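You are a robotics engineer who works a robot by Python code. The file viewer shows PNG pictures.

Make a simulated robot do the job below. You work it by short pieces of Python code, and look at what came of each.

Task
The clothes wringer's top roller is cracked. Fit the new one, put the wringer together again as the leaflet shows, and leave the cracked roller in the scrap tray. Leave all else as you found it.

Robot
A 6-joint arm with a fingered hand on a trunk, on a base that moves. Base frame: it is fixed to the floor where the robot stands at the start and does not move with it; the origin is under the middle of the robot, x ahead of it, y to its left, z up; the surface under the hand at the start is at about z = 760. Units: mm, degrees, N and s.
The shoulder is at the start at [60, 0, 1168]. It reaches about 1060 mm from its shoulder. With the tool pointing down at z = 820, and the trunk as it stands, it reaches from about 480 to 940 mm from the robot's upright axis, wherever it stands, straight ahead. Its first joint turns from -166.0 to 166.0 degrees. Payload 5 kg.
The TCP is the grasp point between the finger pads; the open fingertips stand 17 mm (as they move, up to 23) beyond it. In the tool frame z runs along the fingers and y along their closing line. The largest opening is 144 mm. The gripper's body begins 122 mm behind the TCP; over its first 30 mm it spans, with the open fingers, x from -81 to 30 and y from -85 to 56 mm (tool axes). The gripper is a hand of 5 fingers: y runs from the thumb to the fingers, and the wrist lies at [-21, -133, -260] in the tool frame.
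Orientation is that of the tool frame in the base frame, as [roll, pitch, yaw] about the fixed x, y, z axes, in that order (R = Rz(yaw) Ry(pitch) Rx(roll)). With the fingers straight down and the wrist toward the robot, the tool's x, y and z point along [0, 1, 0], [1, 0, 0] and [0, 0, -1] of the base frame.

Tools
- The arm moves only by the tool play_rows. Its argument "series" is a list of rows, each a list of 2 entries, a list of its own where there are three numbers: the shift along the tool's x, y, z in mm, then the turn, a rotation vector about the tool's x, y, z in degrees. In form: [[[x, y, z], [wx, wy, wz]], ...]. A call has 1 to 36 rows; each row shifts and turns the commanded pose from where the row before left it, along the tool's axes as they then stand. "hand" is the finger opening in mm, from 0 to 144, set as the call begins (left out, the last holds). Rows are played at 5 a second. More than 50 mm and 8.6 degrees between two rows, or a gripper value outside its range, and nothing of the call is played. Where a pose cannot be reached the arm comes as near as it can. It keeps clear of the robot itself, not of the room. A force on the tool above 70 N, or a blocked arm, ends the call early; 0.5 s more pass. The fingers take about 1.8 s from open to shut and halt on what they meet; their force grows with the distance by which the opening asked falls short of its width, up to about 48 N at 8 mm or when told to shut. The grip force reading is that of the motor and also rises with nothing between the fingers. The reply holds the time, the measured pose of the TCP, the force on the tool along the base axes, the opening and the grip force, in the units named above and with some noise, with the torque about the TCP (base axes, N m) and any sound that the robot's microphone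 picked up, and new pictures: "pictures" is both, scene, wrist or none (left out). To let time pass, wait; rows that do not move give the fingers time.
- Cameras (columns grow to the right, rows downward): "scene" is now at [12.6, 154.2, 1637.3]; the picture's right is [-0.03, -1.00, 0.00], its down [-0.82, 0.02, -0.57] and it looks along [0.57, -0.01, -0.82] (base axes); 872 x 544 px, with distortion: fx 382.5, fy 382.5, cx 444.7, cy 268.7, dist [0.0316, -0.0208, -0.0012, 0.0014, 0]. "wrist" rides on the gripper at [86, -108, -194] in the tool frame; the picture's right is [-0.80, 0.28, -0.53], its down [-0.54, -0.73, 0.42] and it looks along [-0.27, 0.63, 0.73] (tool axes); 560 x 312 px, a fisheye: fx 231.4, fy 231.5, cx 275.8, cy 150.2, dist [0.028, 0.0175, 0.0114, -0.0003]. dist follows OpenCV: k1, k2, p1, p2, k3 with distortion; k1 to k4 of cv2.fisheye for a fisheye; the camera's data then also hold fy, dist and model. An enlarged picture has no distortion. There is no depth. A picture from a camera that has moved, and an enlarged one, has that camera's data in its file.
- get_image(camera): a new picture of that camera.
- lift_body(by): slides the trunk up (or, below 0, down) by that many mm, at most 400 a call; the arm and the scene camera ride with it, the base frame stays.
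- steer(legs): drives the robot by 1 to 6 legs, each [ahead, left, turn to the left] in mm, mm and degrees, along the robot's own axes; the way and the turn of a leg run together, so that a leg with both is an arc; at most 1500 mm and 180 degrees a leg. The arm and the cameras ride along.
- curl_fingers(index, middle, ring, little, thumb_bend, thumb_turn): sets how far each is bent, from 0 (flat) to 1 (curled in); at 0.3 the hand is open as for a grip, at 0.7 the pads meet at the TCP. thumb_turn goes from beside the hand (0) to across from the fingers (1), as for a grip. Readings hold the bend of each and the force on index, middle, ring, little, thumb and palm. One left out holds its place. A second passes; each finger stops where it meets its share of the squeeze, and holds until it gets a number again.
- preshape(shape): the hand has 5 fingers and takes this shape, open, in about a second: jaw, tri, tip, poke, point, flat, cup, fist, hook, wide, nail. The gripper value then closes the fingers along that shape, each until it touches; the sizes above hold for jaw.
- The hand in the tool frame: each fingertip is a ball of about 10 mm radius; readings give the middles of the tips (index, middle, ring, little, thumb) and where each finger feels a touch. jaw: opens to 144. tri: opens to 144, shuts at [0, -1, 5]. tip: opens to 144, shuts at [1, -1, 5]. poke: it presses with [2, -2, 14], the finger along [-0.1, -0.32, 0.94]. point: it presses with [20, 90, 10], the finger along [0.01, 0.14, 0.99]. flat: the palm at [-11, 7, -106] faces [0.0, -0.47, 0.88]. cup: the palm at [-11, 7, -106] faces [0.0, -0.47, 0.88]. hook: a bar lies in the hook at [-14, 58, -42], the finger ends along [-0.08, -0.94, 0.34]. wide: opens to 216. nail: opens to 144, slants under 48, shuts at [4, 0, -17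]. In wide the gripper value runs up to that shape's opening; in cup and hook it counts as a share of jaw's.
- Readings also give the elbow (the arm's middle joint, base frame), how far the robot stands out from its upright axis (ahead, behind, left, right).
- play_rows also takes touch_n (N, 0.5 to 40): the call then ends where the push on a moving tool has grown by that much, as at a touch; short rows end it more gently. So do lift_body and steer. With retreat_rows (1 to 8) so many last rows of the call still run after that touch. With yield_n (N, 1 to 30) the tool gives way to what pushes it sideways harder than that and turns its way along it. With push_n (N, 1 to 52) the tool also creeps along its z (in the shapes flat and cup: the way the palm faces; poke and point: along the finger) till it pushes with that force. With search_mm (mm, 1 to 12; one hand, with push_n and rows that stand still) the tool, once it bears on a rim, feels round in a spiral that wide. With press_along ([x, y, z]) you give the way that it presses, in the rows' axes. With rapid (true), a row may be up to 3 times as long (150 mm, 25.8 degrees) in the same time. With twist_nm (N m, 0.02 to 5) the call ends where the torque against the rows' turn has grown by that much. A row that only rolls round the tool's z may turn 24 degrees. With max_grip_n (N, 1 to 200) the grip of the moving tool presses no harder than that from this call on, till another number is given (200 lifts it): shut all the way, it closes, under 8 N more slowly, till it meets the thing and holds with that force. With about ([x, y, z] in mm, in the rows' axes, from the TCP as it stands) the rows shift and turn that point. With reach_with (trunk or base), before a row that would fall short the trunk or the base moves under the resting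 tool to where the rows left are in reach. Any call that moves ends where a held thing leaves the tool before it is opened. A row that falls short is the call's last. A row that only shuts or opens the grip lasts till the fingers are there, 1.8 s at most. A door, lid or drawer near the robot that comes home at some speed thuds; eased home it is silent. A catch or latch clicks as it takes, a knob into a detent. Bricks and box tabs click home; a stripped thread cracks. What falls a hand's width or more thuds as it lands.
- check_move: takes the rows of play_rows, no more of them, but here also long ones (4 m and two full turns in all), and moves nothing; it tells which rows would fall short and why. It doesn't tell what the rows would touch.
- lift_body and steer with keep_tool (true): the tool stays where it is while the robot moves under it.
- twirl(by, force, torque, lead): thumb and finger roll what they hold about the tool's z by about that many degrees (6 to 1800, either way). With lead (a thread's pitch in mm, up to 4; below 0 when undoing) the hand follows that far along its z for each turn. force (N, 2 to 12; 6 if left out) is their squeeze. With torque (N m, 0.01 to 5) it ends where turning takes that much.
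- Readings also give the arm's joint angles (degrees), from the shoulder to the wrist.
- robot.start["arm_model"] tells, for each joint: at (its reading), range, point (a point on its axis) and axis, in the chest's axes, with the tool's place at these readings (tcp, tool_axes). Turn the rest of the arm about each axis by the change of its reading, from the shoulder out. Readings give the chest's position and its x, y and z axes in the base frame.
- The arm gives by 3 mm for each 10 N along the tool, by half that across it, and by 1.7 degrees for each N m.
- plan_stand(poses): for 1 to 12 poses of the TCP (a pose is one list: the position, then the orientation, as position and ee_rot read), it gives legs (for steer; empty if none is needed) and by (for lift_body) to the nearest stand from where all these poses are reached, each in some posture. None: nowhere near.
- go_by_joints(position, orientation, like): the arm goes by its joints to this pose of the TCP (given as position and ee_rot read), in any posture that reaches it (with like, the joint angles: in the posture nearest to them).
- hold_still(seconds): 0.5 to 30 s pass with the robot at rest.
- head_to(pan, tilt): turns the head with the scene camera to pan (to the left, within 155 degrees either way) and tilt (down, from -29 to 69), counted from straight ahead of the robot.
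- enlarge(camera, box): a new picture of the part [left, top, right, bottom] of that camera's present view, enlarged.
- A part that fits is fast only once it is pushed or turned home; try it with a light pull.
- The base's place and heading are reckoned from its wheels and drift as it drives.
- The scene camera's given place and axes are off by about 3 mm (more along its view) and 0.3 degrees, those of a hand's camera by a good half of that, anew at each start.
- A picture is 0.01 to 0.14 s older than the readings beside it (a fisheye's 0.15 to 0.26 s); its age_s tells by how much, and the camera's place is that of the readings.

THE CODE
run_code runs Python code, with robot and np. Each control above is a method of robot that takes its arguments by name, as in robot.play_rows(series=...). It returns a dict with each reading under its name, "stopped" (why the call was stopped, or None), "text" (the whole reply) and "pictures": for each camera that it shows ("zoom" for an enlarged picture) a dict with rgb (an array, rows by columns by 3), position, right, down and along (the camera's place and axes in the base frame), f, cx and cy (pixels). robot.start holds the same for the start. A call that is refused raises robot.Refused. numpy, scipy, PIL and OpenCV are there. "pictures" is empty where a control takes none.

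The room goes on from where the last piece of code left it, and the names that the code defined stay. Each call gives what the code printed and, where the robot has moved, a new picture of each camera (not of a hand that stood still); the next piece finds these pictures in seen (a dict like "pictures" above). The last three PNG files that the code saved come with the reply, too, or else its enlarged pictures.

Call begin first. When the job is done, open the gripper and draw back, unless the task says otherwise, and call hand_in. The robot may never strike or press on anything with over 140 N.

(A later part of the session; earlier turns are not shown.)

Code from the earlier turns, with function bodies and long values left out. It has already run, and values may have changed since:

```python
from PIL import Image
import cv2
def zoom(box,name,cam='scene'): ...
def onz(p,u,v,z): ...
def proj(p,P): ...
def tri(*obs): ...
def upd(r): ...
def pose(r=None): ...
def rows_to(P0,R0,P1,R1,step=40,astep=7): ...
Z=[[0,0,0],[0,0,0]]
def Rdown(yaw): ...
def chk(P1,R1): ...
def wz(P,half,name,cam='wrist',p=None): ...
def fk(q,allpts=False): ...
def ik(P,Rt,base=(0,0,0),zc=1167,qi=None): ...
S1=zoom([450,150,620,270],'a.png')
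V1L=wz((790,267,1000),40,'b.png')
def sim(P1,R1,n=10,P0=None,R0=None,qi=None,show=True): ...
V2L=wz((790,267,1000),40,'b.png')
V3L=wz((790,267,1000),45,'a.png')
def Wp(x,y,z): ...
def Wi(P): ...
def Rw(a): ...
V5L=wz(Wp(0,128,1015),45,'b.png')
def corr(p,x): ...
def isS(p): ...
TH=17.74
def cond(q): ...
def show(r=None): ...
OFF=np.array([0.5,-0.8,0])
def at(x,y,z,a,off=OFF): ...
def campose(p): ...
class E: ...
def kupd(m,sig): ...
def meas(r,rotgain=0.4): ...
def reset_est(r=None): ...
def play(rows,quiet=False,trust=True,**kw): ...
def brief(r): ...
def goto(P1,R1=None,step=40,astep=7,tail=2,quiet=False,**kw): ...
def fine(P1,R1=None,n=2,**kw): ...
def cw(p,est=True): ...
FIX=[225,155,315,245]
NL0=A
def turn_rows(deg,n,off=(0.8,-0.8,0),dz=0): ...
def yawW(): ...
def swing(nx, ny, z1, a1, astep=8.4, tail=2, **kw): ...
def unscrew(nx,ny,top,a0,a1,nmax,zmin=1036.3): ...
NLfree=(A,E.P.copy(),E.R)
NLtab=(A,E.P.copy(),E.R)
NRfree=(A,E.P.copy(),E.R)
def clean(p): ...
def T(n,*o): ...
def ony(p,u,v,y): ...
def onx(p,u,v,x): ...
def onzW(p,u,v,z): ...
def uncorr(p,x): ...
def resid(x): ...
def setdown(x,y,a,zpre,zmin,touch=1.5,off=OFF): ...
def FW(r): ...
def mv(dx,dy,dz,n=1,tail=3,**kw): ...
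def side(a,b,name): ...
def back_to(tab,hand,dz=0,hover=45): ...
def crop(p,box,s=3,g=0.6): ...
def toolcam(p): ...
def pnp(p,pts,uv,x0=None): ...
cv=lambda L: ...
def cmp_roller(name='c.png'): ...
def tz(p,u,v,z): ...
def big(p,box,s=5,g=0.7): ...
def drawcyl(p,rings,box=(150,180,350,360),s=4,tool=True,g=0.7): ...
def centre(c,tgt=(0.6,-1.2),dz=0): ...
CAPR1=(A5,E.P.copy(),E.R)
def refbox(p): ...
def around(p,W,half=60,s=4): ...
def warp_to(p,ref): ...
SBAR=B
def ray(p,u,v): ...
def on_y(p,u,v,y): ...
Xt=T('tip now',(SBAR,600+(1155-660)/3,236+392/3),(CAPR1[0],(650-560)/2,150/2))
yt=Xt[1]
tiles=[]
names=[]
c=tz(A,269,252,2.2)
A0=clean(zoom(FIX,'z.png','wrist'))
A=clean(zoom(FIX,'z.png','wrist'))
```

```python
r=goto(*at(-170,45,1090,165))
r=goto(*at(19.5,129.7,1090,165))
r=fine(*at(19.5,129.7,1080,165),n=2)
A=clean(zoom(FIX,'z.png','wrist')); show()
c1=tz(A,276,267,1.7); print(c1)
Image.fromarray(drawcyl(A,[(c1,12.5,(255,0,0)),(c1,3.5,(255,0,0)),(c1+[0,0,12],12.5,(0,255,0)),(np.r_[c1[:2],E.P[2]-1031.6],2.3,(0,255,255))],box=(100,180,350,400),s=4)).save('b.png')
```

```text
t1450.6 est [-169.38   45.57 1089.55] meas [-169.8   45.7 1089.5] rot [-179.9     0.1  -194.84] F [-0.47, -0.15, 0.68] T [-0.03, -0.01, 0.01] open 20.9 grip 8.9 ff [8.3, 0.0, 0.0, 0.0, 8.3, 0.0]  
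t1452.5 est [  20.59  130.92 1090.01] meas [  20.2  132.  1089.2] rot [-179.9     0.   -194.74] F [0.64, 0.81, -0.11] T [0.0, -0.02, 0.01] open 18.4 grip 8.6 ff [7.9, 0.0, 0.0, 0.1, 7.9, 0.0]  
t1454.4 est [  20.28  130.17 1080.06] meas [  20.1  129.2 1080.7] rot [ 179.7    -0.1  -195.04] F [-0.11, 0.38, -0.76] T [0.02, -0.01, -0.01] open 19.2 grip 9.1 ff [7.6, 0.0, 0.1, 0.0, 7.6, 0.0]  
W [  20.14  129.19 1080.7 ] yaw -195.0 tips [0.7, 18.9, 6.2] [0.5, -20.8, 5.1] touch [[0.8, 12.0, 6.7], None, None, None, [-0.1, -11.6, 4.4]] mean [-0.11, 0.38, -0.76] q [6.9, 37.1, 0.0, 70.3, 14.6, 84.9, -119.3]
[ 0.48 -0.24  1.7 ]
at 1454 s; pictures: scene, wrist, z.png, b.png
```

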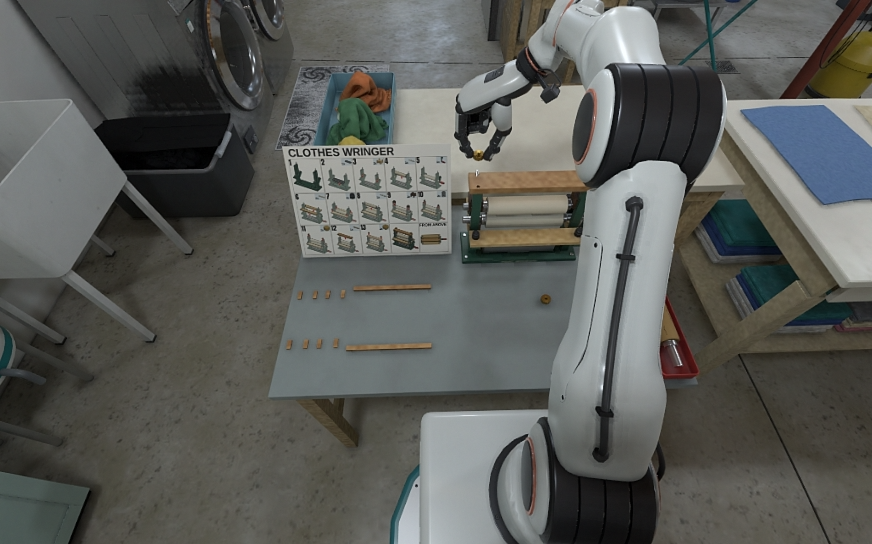

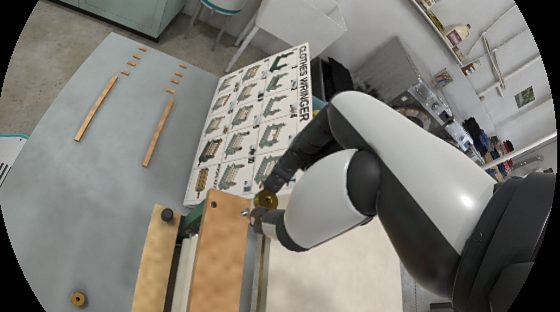

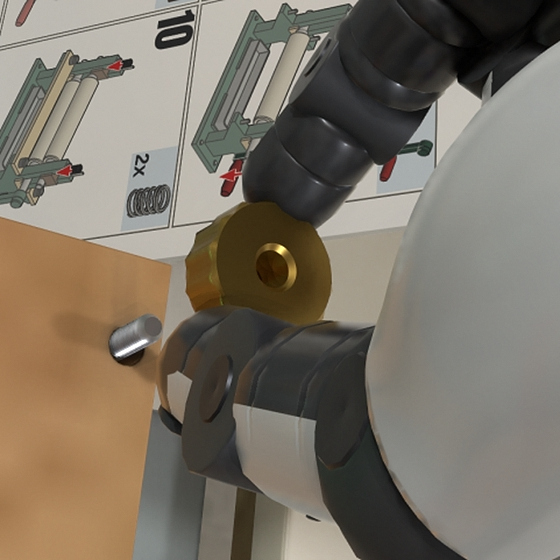

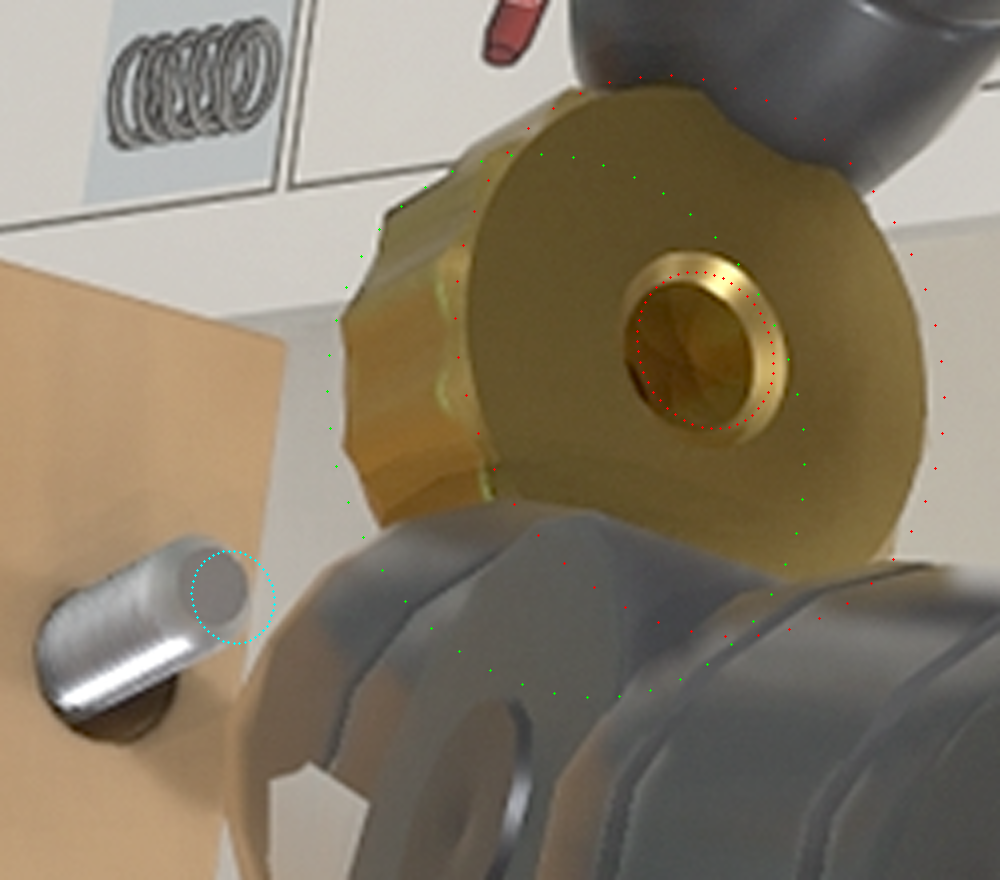

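```python
Sn=cw(wz(Wp(19.5,129.7,1055),30,'a.png','scene'))
print(tz(A,153.7,327,E.P[2]-1031.6))
```

```text
[ 1.44 -0.34 48.46]
at 1454 s; pictures: a.png
```

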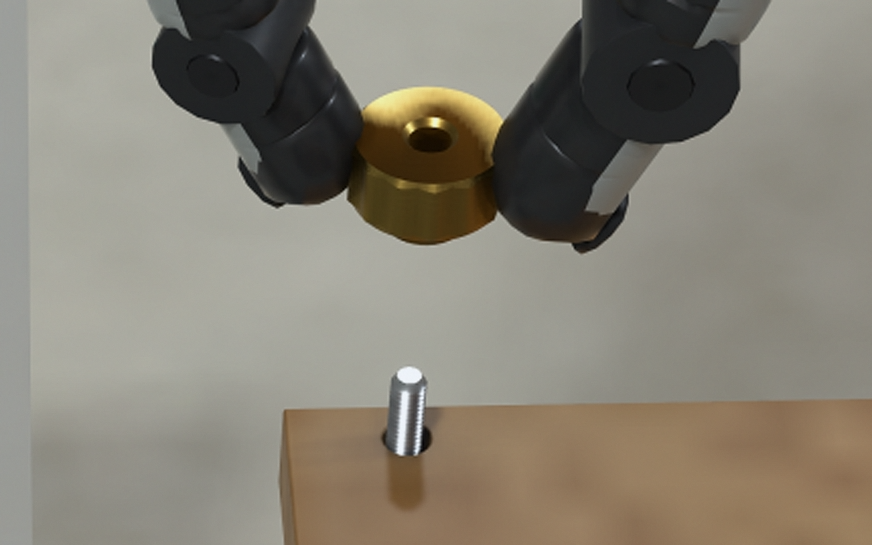

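```python
n_=T('nut',(A,276.5,267),(Sn,431,134)); s_=T('stud',(A,153.7,327),(Sn,409,374.5)); print(s_-n_)
print(onzW(Sn,431,134,1078.4),onzW(Sn,409,374.5,1031.6))
```

```text
nut [  18.8  129.3 1080.2] [0.0, 0.0]
stud [  18.1  129.8 1033.2] [0.0, 0.0]
[ -0.74   0.46 -47.01]
[  21.1   128.99 1078.4 ] [  19.92  129.5  1031.6 ]
at 1454 s; pictures: none, as the robot has not moved
```

```python
r=mv(-0.8,0.45,0)
r=mv(0,0,1054-E.P[2],n=6,touch_n=2)
A=clean(zoom(FIX,'b.png','wrist'))
Sn2=cw(wz(Wp(19.5,129.7,1040),22,'a.png','scene'))
```

```text
est [  19.5  130.6 1080.1] meas [  19.5  130.2 1079.6] FW [ 0.1 -0.1 -1. ] T [-0.01, 0.01, -0.01] open 19.2 ff [7.7, 0.0, 0.0, 0.1, 7.7, 0.0] 
est [  19.5  130.6 1054. ] meas [  19.   130.9 1053.4] FW [ 0.2 -0.  -0.7] T [-0.01, 0.01, -0.02] open 19.9 ff [7.8, 0.1, 0.1, 0.0, 7.8, 0.0]
at 1458 s; pictures: scene, wrist, b.png, a.png
```

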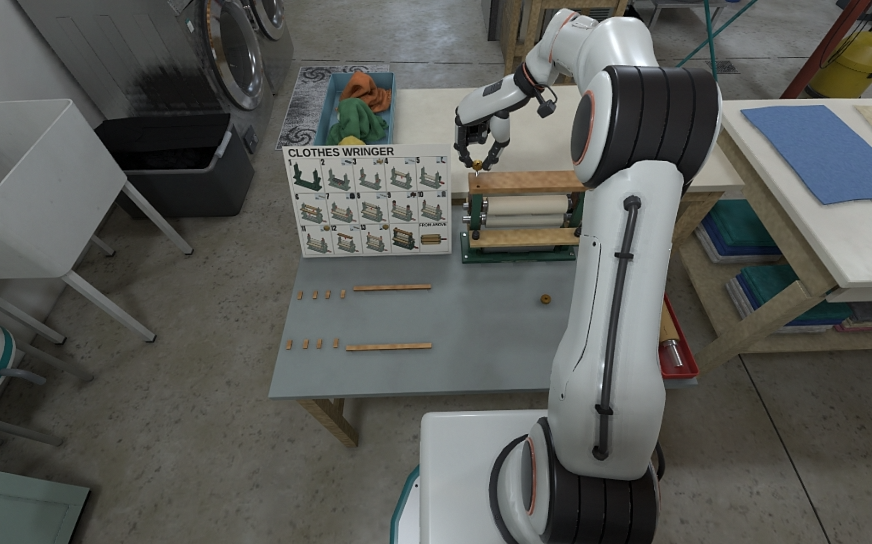

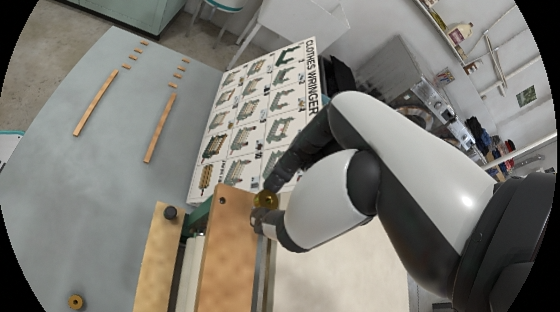

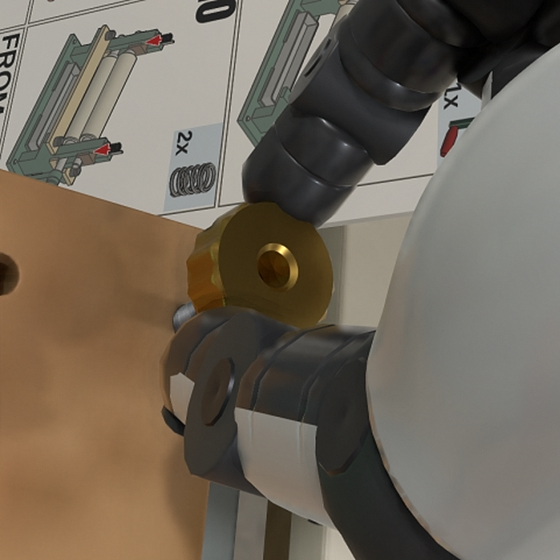

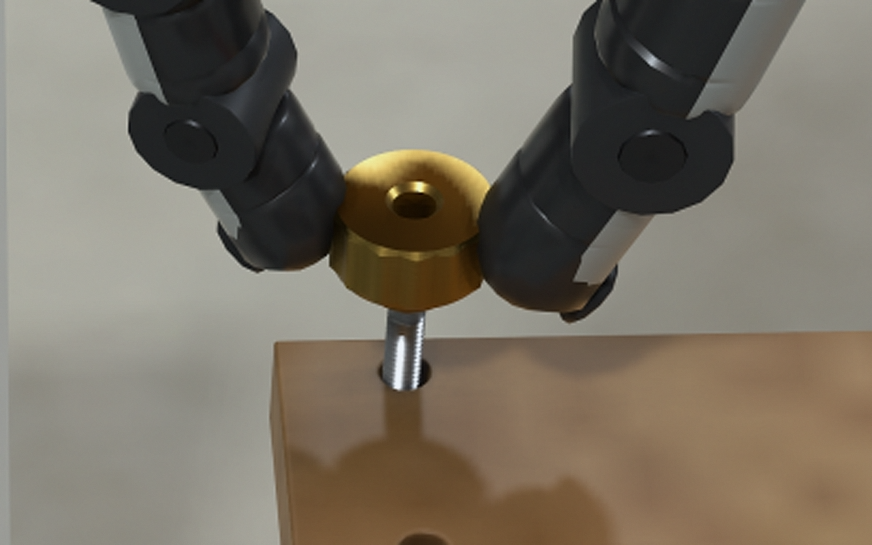

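```python
n_=T('nut',(A,278,267),(Sn2,412,200))
r=mv(0,0,1046-E.P[2],n=10,touch_n=1.5)
if not r['stopped']: r=mv(0,0,1038.5-E.P[2],n=10,touch_n=2)
r=mv(0,0,0,tail=4)
A=clean(zoom(FIX,'z.png','wrist')); side(NLfree[0],A,'b.png')
Sn2=cw(wz(Wp(19.5,129.7,1035),22,'a.png','scene'))
```

```text
nut [  18.9  130.2 1052.9] [0.2, 0.2]
est [  19.5  130.6 1046. ] meas [  18.9  130.3 1045.6] FW [-0.  -0.2 -0.2] T [0.0, -0.01, 0.01] open 20.1 ff [7.7, 0.0, 0.0, 0.0, 7.9, 0.1] 
est [  19.5  130.6 1039.7] meas [  18.5  131.4 1039.7] FW [ 1.  -0.4 -0.7] T [-0.01, 0.0, 0.0] open 19.2 ff [7.7, 0.1, 0.0, 0.1, 8.3, 0.0] STOP
est [  19.5  130.6 1039.7] meas [  18.5  131.4 1039.7] FW [ 1.1 -0.9 -0.9] T [-0.05, -0.01, 0.0] open 19.2 ff [7.7, 0.0, 0.0, 0.1, 8.4, 0.0]
at 1464 s; pictures: scene, wrist, z.png, b.png, a.png
```

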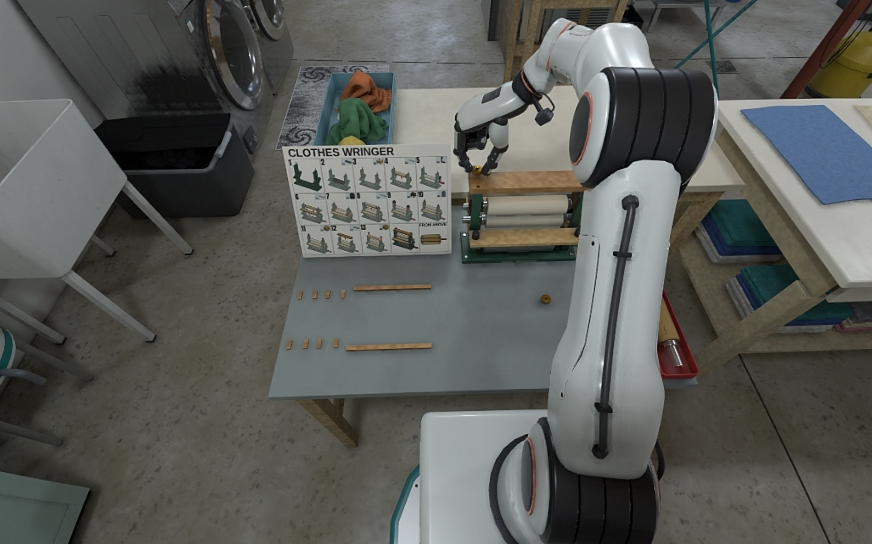

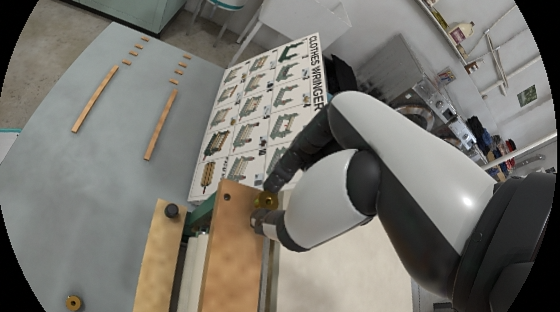

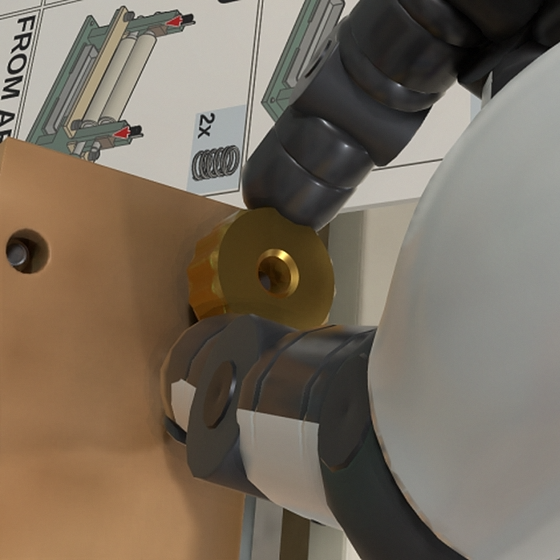

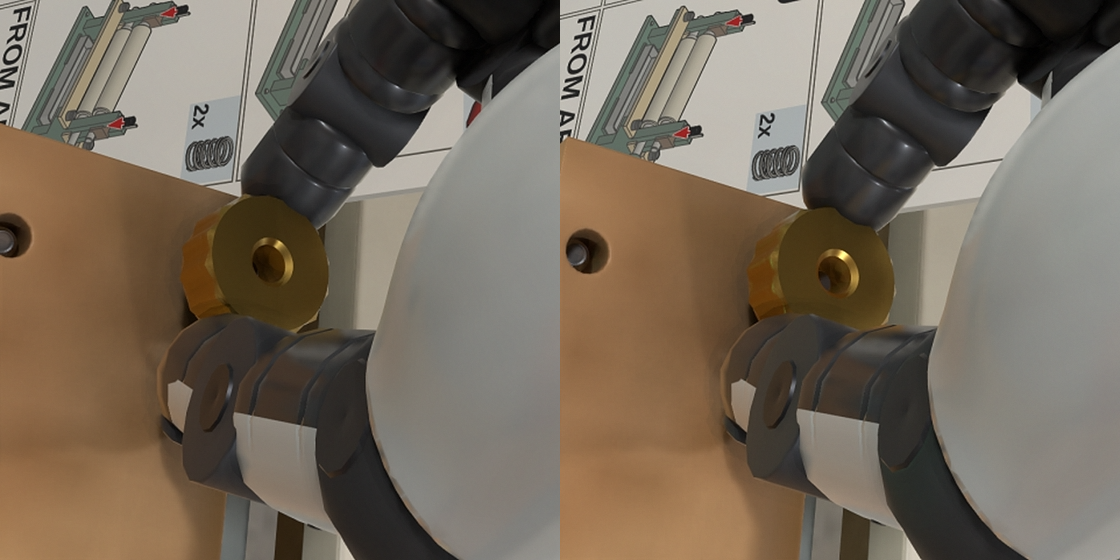

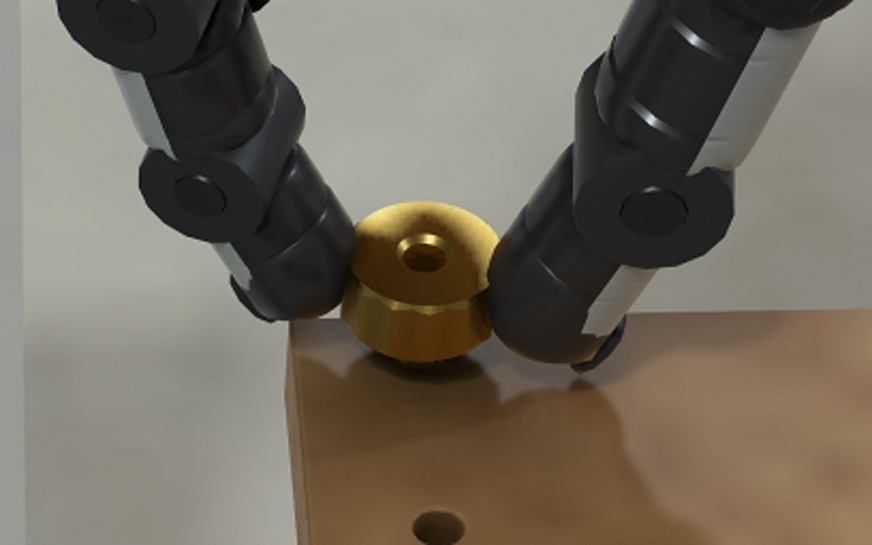

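```python
r=mv(0.7,-0.7,0,tail=4)
r=mv(0,0,-1.0,n=2,tail=4)
print(Wi(E.P+E.R.apply(OFF)))
n_=T('nut',(A,279,271),(Sn2,422,252))
```

```text
est [  20.2  129.9 1039.7] meas [  18.8  130.9 1039.9] FW [ 0.6  0.2 -2.3] T [0.0, 0.02, 0.05] open 19.3 ff [8.6, 0.0, 0.1, 0.0, 8.0, 0.0] 
est [  20.2  129.9 1038.7] meas [  18.8  129.3 1039.1] FW [ 0.4  1.  -0.9] T [-0.02, -0.01, 0.01] open 19.4 ff [9.1, 0.0, 0.0, 0.0, 7.9, 0.1] 
[  19.49  129.27 1038.7 ]
nut [  19.6  129.9 1037.8] [0.1, 0.1]
at 1467 s; pictures: scene, wrist
```

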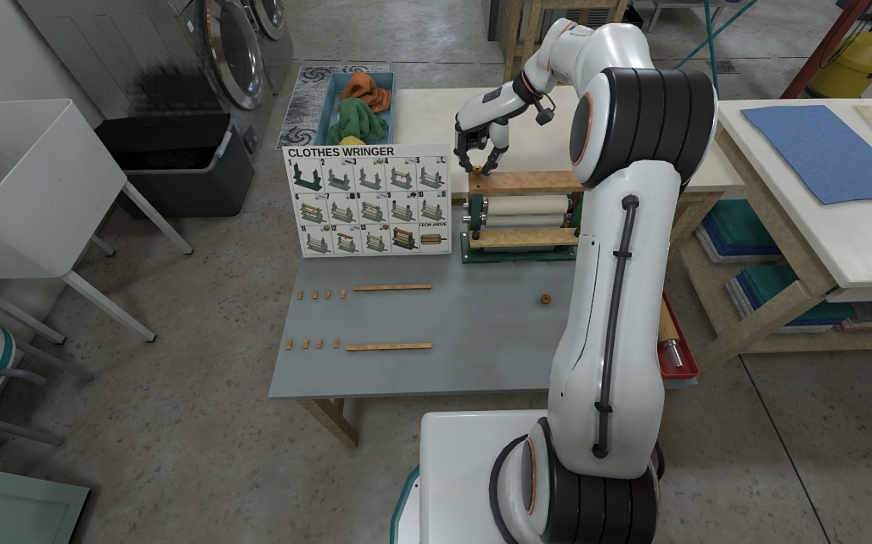

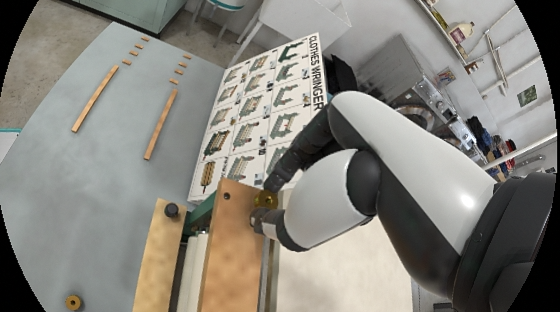

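```python
def stroke(nx,ny,z,a1,pull=False,twist=0.15):
    a0=yawW()
    r=swing(nx,ny,z,a1,tail=3,trust=False,pictures='none',twist_nm=twist)
    F0=np.array(r.get('mean force',r['wrist_force'])); T0=r['wrist_torque']; st=r['stopped']; a=yawW()
    msg=f"turned {a0-a:.0f} z {E.P[2]:.1f} FW {FW(r).round(1)} T {T0} open {r['opening']} ff {r['finger forces'][0]},{r['finger forces'][4]} {r.get('sound','')} {st or ''}"
    if pull and not st:
        r=play([[[0,0,-2.5],[0,0,0]]]+[Z]*4,quiet=True,trust=False,pictures='none'); F1=np.array(r['mean force'])
        r=play([[[0,0,2.5],[0,0,0]]]+[Z]*2,quiet=True,trust=False,pictures='none')
        msg+=f" pull {F1[2]:.1f}"
    print(msg); return st,a0-a
def regrip(nx,ny,z,a0,grip=9):
    r=play([Z],hand=40,quiet=True,trust=False,pictures='none')
    r=swing(nx,ny,z,a0,tail=3)
    if r['stopped']: brief(r); return False
    r=play([Z]*2,hand=0,max_grip_n=grip,quiet=True,trust=False,pictures='none')
    print('  grip',r['opening'],r['finger forces'][0],r['finger forces'][4],r['touch'][0],r['touch'][4],'FW',FW(r).round(1))
    return r['opening']>15 and not r['stopped']
NX,NY=19.6,129.6
st,d=stroke(NX,NY,1037.6,35,pull=True); tot=d
r=play([Z]*2,trust=False)
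A=clean(zoom(FIX,'b.png','wrist'))
```

```text
turned 130 z 1037.6 FW [ 3.5 -0.3  1.4] T [0.04, -0.05, 0.0] open 20.1 ff 9.6,7.7   pull -1.7
t1472.8 est [  19.65  128.66 1037.6 ] meas [  18.1  130.4 1038.5] rot [179.8   -0.2   35.06] F [2.19, 1.04, 1.09] T [0.0, -0.01, 0.02] open 20.0 grip 9.2 ff [9.3, 0.0, 0.0, 0.0, 8.1, 0.0]
at 1473 s; pictures: scene, wrist, b.png
```

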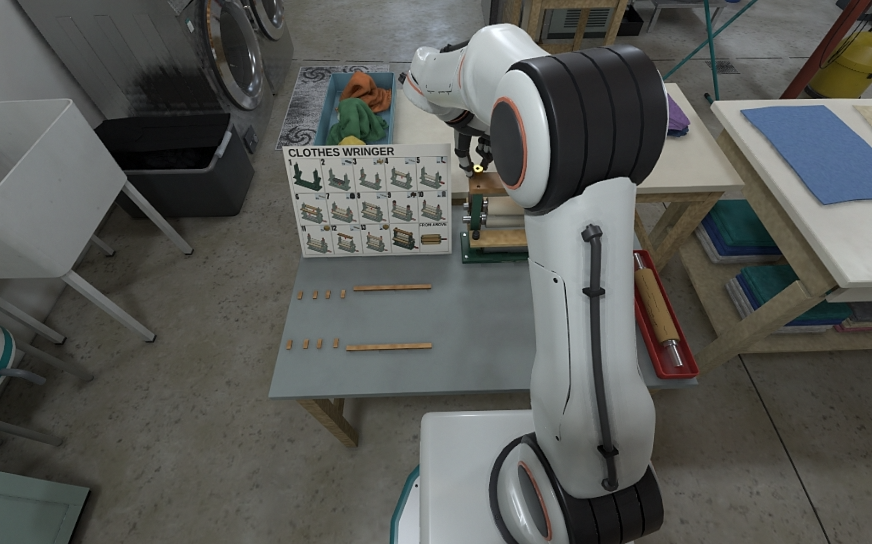

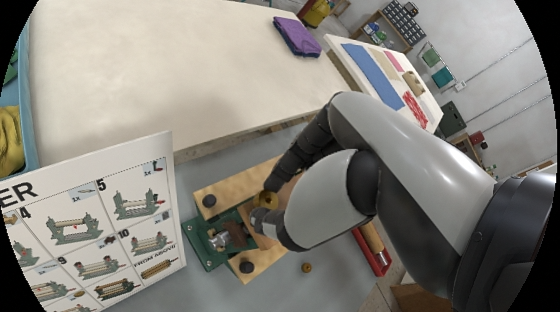

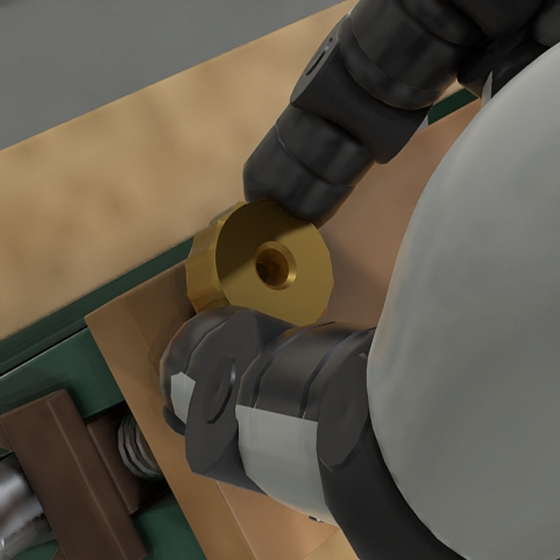

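```python
top=1037.6
for k in range(4):
    z=max(1036.3,top-0.3)
    if not regrip(NX,NY,z,165): break
    st,d=stroke(NX,NY,z-0.5,35,pull=(k<2)); tot+=d; top-=d/360
    if st: break
print('total',tot,'top',top)
r=play([Z],hand=40,quiet=True,trust=False,pictures='none')
r=swing(NX,NY,1037,165,tail=3); brief(r)
A=clean(zoom(FIX,'b.png','wrist'))
Sn2=cw(wz(Wp(19.5,129.7,1035),22,'a.png','scene'))
```

```text
grip 18.3 9.7 8.0 [0.8, 10.0, 5.8] [1.8, -13.5, 4.3] FW [0.2 0.7 0.1]
turned 130 z 1036.8 FW [ 1.  -2.4  0.2] T [-0.02, -0.07, -0.02] open 18.9 ff 9.5,7.0   pull -2.8
  grip 20.1 8.8 6.9 [-0.6, 10.6, 5.6] [1.5, -14.3, 4.4] FW [0.1 0.6 0.1]
turned 130 z 1036.4 FW [ 0.2 -2.3  0.2] T [-0.05, -0.01, 0.02] open 19.4 ff 8.6,6.3   pull -2.7
  grip 21.7 8.1 7.5 [-0.2, 11.2, 6.2] [2.2, -13.1, 3.7] FW [0.1 0.1 0.1]
turned 130 z 1036.1 FW [-3.3 -1.8  2.6] T [0.0, 0.02, 0.02] open 19.3 ff 7.7,8.7  
  grip 19.1 9.6 7.8 [-1.2, 10.9, 6.1] [2.4, -14.2, 3.4] FW [0.2 0.9 0.2]
turned 130 z 1035.8 FW [ 0.1 -3.1  0.2] T [0.02, -0.04, 0.03] open 19.1 ff 9.6,7.2  
total 649.9599579379255 top 1036.155622164558
t1528.6 est [  20.79  129.42 1036.9 ] meas [  21.7  130.  1037. ] rot [-179.9    -0.3  -194.94] F [-0.16, -0.37, 0.55] T [-0.03, 0.0, 0.0] open 41.6 grip 0.1 ff [0.0, 0.0, 0.0, 0.0, 0.1, 0.0]
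at 1529 s; pictures: scene, wrist, b.png, a.png
```

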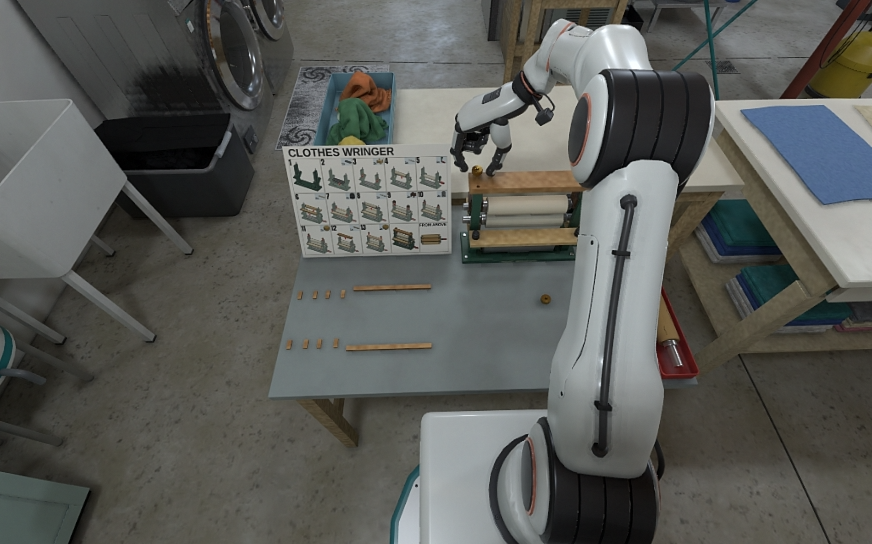

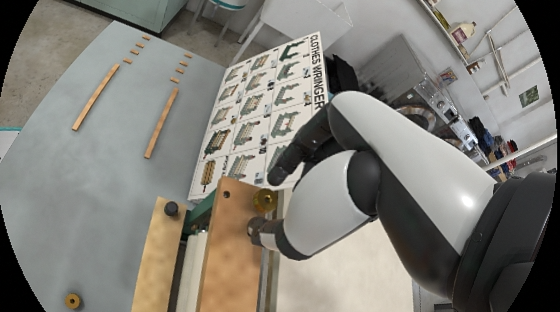

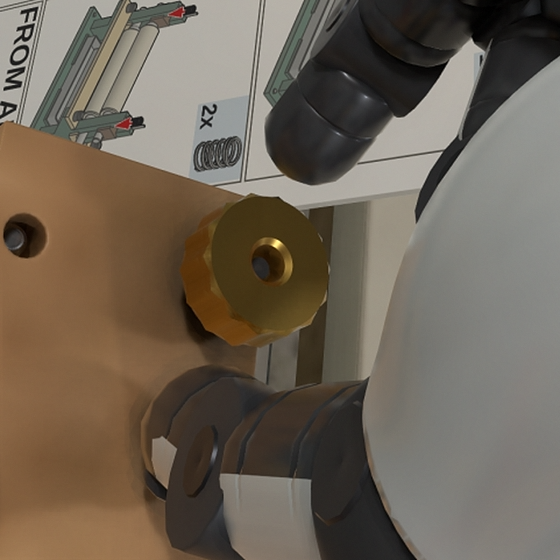

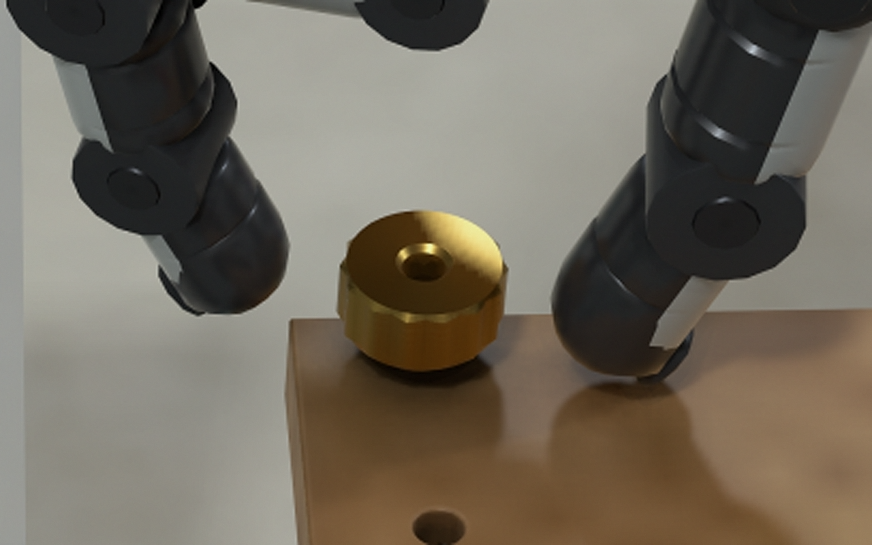

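```python
n_=T('nut',(A,272,259),(Sn2,424,262))
for k in range(6):
    if not regrip(NX,NY,1036.6,165): break
    st,d=stroke(NX,NY,1036.2,35,twist=0.12); tot+=d; top-=d/360
    if st: break
print('total',tot,'top',top)
r=play([Z]*4,trust=False)
A=clean(zoom(FIX,'b.png','wrist'))
```

```text
nut [  18.3  129.7 1037. ] [0.1, 0.1]
  grip 20.1 8.6 7.2 [-0.5, 11.2, 6.1] [1.9, -13.6, 4.1] FW [ 0.1  0.4 -0. ]
turned 130 z 1036.2 FW [ 1.7 -3.1  0.1] T [-0.03, 0.0, 0.02] open 19.2 ff 8.8,6.8  
  grip 23.6 8.0 7.5 [-2.0, 11.3, 4.9] [2.0, -14.7, 4.3] FW [0.2 0.2 0. ]
turned 130 z 1036.2 FW [-2.2 -2.6 -0.3] T [-0.04, 0.01, 0.04] open 23.2 ff 7.7,7.3  
  grip 19.4 9.0 7.1 [0.6, 11.2, 5.8] [2.2, -14.7, 3.9] FW [ 0.4  0.7 -0.1]
turned 130 z 1036.2 FW [-0.3 -3.1  0.2] T [-0.01, 0.01, 0.03] open 20.2 ff 8.9,7.2  
  grip 22.4 10.0 7.4 [0.2, 11.7, 5.9] [2.6, -13.9, 3.8] FW [0.7 1.2 0. ]
turned 130 z 1036.2 FW [-2.1 -2.1  3.1] T [0.0, -0.04, 0.05] open 22.1 ff 8.2,8.4  
  grip 22.1 8.4 8.0 [1.8, 11.7, 6.1] [0.9, -13.5, 3.8] FW [ 0.3 -0.1  0.5]
turned 130 z 1036.2 FW [ 0.9 -1.8 -1. ] T [-0.01, -0.02, 0.01] open 19.2 ff 8.4,6.3  
  grip 16.7 9.4 6.8 [1.5, 11.2, 6.2] [-0.8, -13.3, 5.8] FW [0.2 1.  0.4]
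turned 130 z 1036.2 FW [-0.6 -2.9  3. ] T [-0.03, -0.04, 0.02] open 18.8 ff 10.0,8.0  
total 1430.1038111099172 top 1033.988555905747
t1595.8 est [  19.65  128.66 1036.2 ] meas [  20.3  128.7 1035.8] rot [179.9   -0.3   35.06] F [-0.1, -3.15, 2.72] T [-0.01, -0.04, 0.02] open 18.8 grip 9.0 ff [9.8, 0.0, 0.1, 0.1, 8.1, 0.0]
at 1596 s; pictures: scene, wrist, b.png
```

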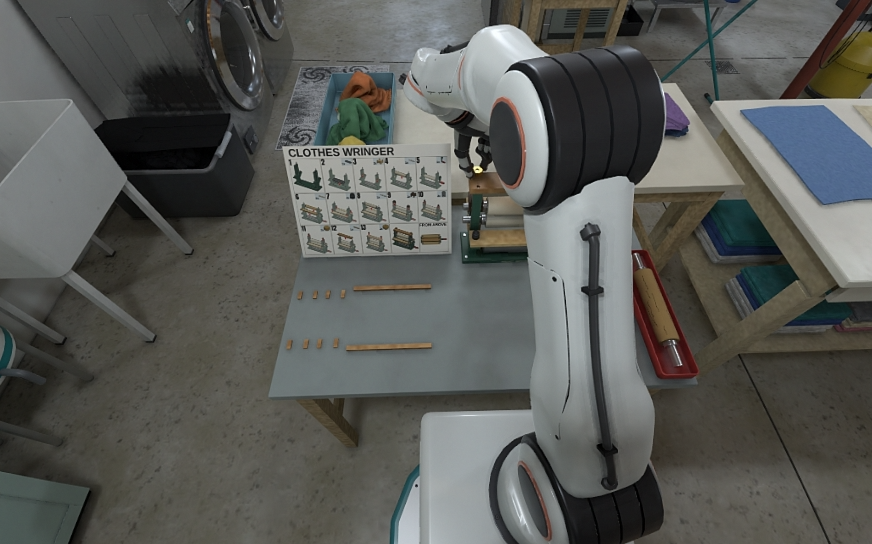

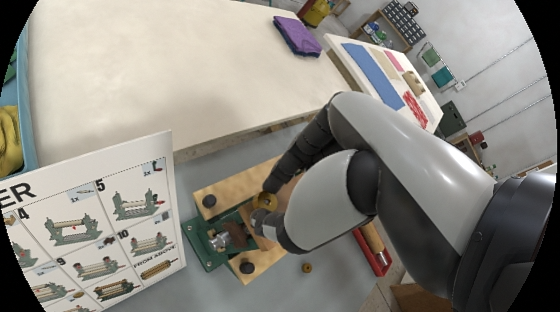

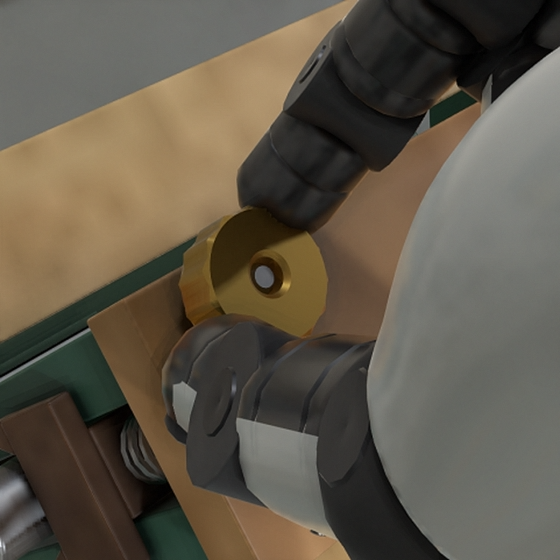

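```python
def slowstroke(nx,ny,z,a1,seg=13,lim=0.12,pics=False):
    a0=yawW(); a=a0; ims=[]
    r=play([Z]*5,quiet=True,trust=False,pictures='none'); print(' start T',r['wrist_torque'],[k for k in r if 'torque' in k])
    while a>a1+0.5:
        a=max(a1,a-seg)
        r=swing(nx,ny,z,a,astep=4.4,tail=3,trust=False,pictures='none')
        Tz=np.mean([r['wrist_torque'][2]]+[upd(robot.hold_still(seconds=0.5))['wrist_torque'][2]])
        print(f"  a {a:.0f} meas {r['ee_rot'][2]-TH:.1f} Tz {Tz:.3f} FW {FW(r).round(1)} open {r['opening']} ff {r['finger forces'][0]},{r['finger forces'][4]} {r.get('sound','')} {r['stopped'] or ''}")
        if pics: ims.append(crop(zoom(FIX,'z.png','wrist'),(170,180,350,360),2,0.7))
        if Tz>lim or r['stopped']: break
    if pics:
        while len(ims)%5: ims.append(ims[0]*0)
        Image.fromarray(np.vstack([np.hstack(ims[i:i+5]) for i in range(0,len(ims),5)])).save('a.png')
    return a0-a,Tz
if regrip(NX,NY,1036.6,165):
    d,Tz=slowstroke(NX,NY,1036.4,35,pics=True); tot+=d
print(tot)
```

```text
grip 20.9 7.9 7.2 [-0.5, 11.5, 6.0] [1.1, -13.6, 3.8] FW [ 0.3  0.4 -0. ]
 start T [0.03, 0.03, -0.01] ['wrist_torque']
  a 152 meas 152.1 Tz -0.005 FW [ 1.4  1.4 -2.2] open 19.4 ff 8.3,6.6  
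  a 139 meas 139.3 Tz 0.035 FW [ 0.6 -0.9 -1.2] open 19.5 ff 7.5,7.5  
  a 126 meas 126.4 Tz 0.065 FW [ 0.3 -2.3 -2.9] open 19.5 ff 6.7,8.4  
  a 113 meas 113.2 Tz 0.085 FW [-0.4 -2.9 -3.6] open 19.8 ff 6.4,7.9  
  a 100 meas 100.3 Tz 0.115 FW [-1.2 -3.4 -2.6] open 20.1 ff 6.4,8.7  
  a 87 meas 87.3 Tz 0.095 FW [-1.5 -3.  -2.2] open 18.9 ff 6.0,7.6  
  a 74 meas 74.3 Tz -0.005 FW [-0.3  4.   0. ] open 17.5 ff 7.7,8.6  
  a 61 meas 61.2 Tz 0.025 FW [0.1 2.4 1.2] open 16.8 ff 7.2,9.0  
  a 48 meas 48.3 Tz 0.125 FW [0.3 1.6 2.6] open 16.7 ff 8.9,8.8  
1547.1038111099172
at 1622 s; pictures: scene, wrist, z.png, a.png
```

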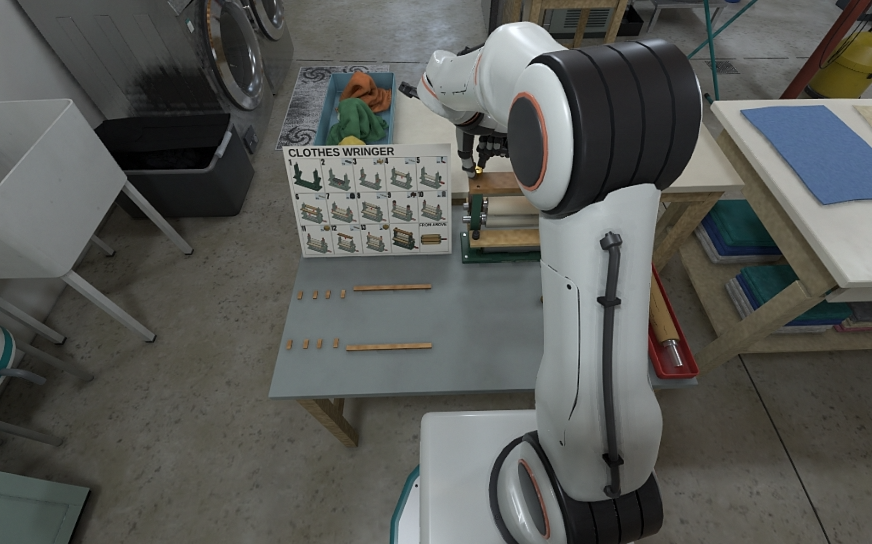

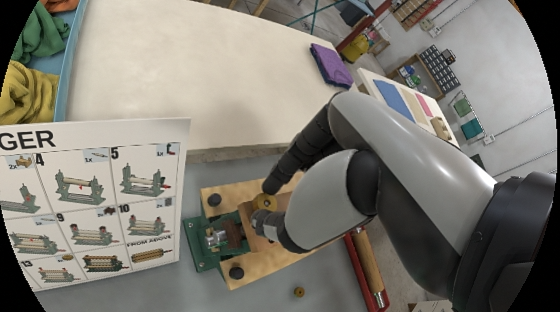

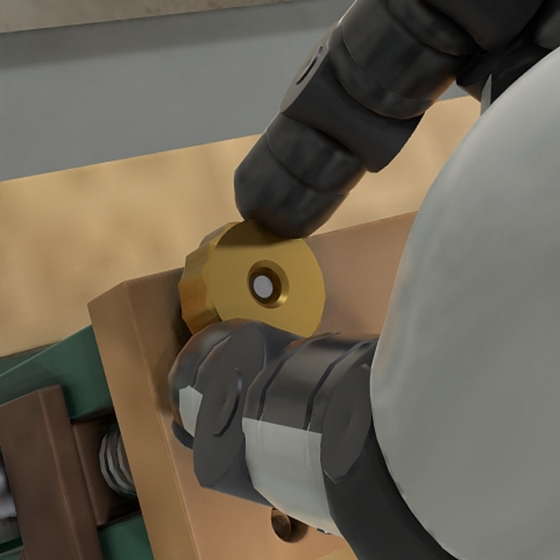

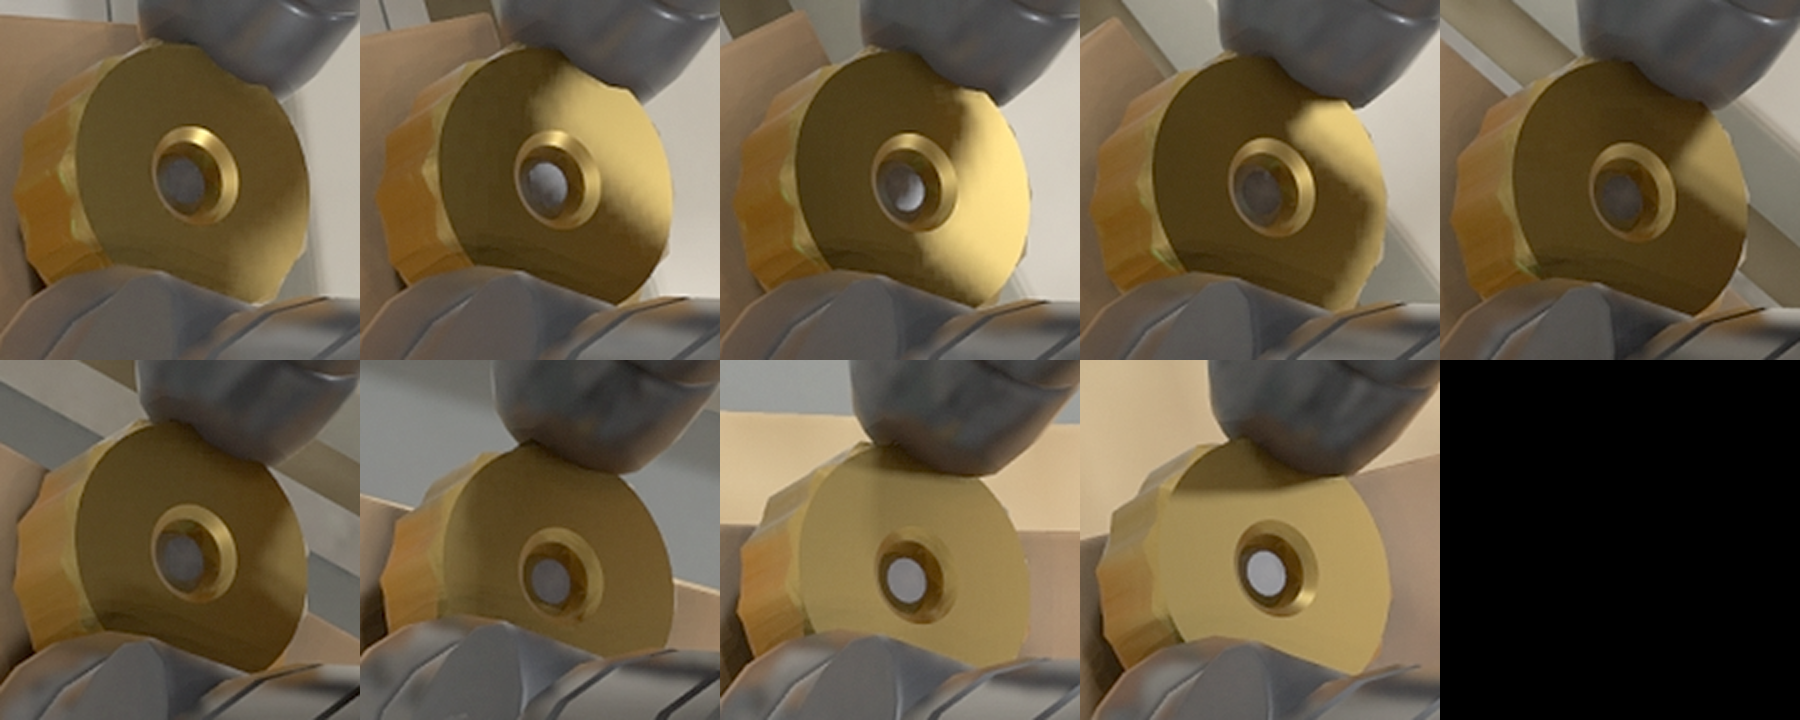

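```python
r=play([Z],hand=40,quiet=True,trust=False,pictures='none')
r=swing(NX,NY,1037,165,tail=3); brief(r)
A=clean(zoom(FIX,'z.png','wrist'))
Sn3=cw(wz(Wp(19.5,129.7,1035),22,'z.png','scene'))
print(refbox(NL0),refbox(V1L),refbox(V2L),refbox(V3L),refbox(V5L))
Image.fromarray(np.vstack([np.hstack([warp_to(S1,Sn3)[120:545,200:650],Sn2['rgb'][120:545,200:650],Sn3['rgb'][120:545,200:650]])])).save('a.png')
side(NL0,A,'b.png')
```

```text
t1627.7 est [  21.32  129.62 1036.36] meas [  22.4  130.  1035.9] rot [ 180.     -0.2  -194.84] F [-0.37, 0.27, 0.43] T [-0.04, 0.02, -0.01] open 42.1 grip 0.1 ff [0.0, 0.1, 0.0, 0.0, 0.0, 0.0]  
((560, 560, 3), 1341.5, 316.5, -28.1, array([-117.,  113., 1232.])) ((560, 560, 3), 717.7, 1099.7, 764.9, array([-186., -125., 1282.])) ((560, 560, 3), 1188.8, 796.8, 1058.6, array([-124., -292., 1184.])) ((560, 560, 3), 1049.6, 883.3, -58.3, array([ -31.,  128., 1281.])) ((560, 560, 3), 1290.0, 642.4, 4.9, array([  45.,  239., 1280.]))
at 1628 s; pictures: scene, wrist, z.png, a.png, b.png
```

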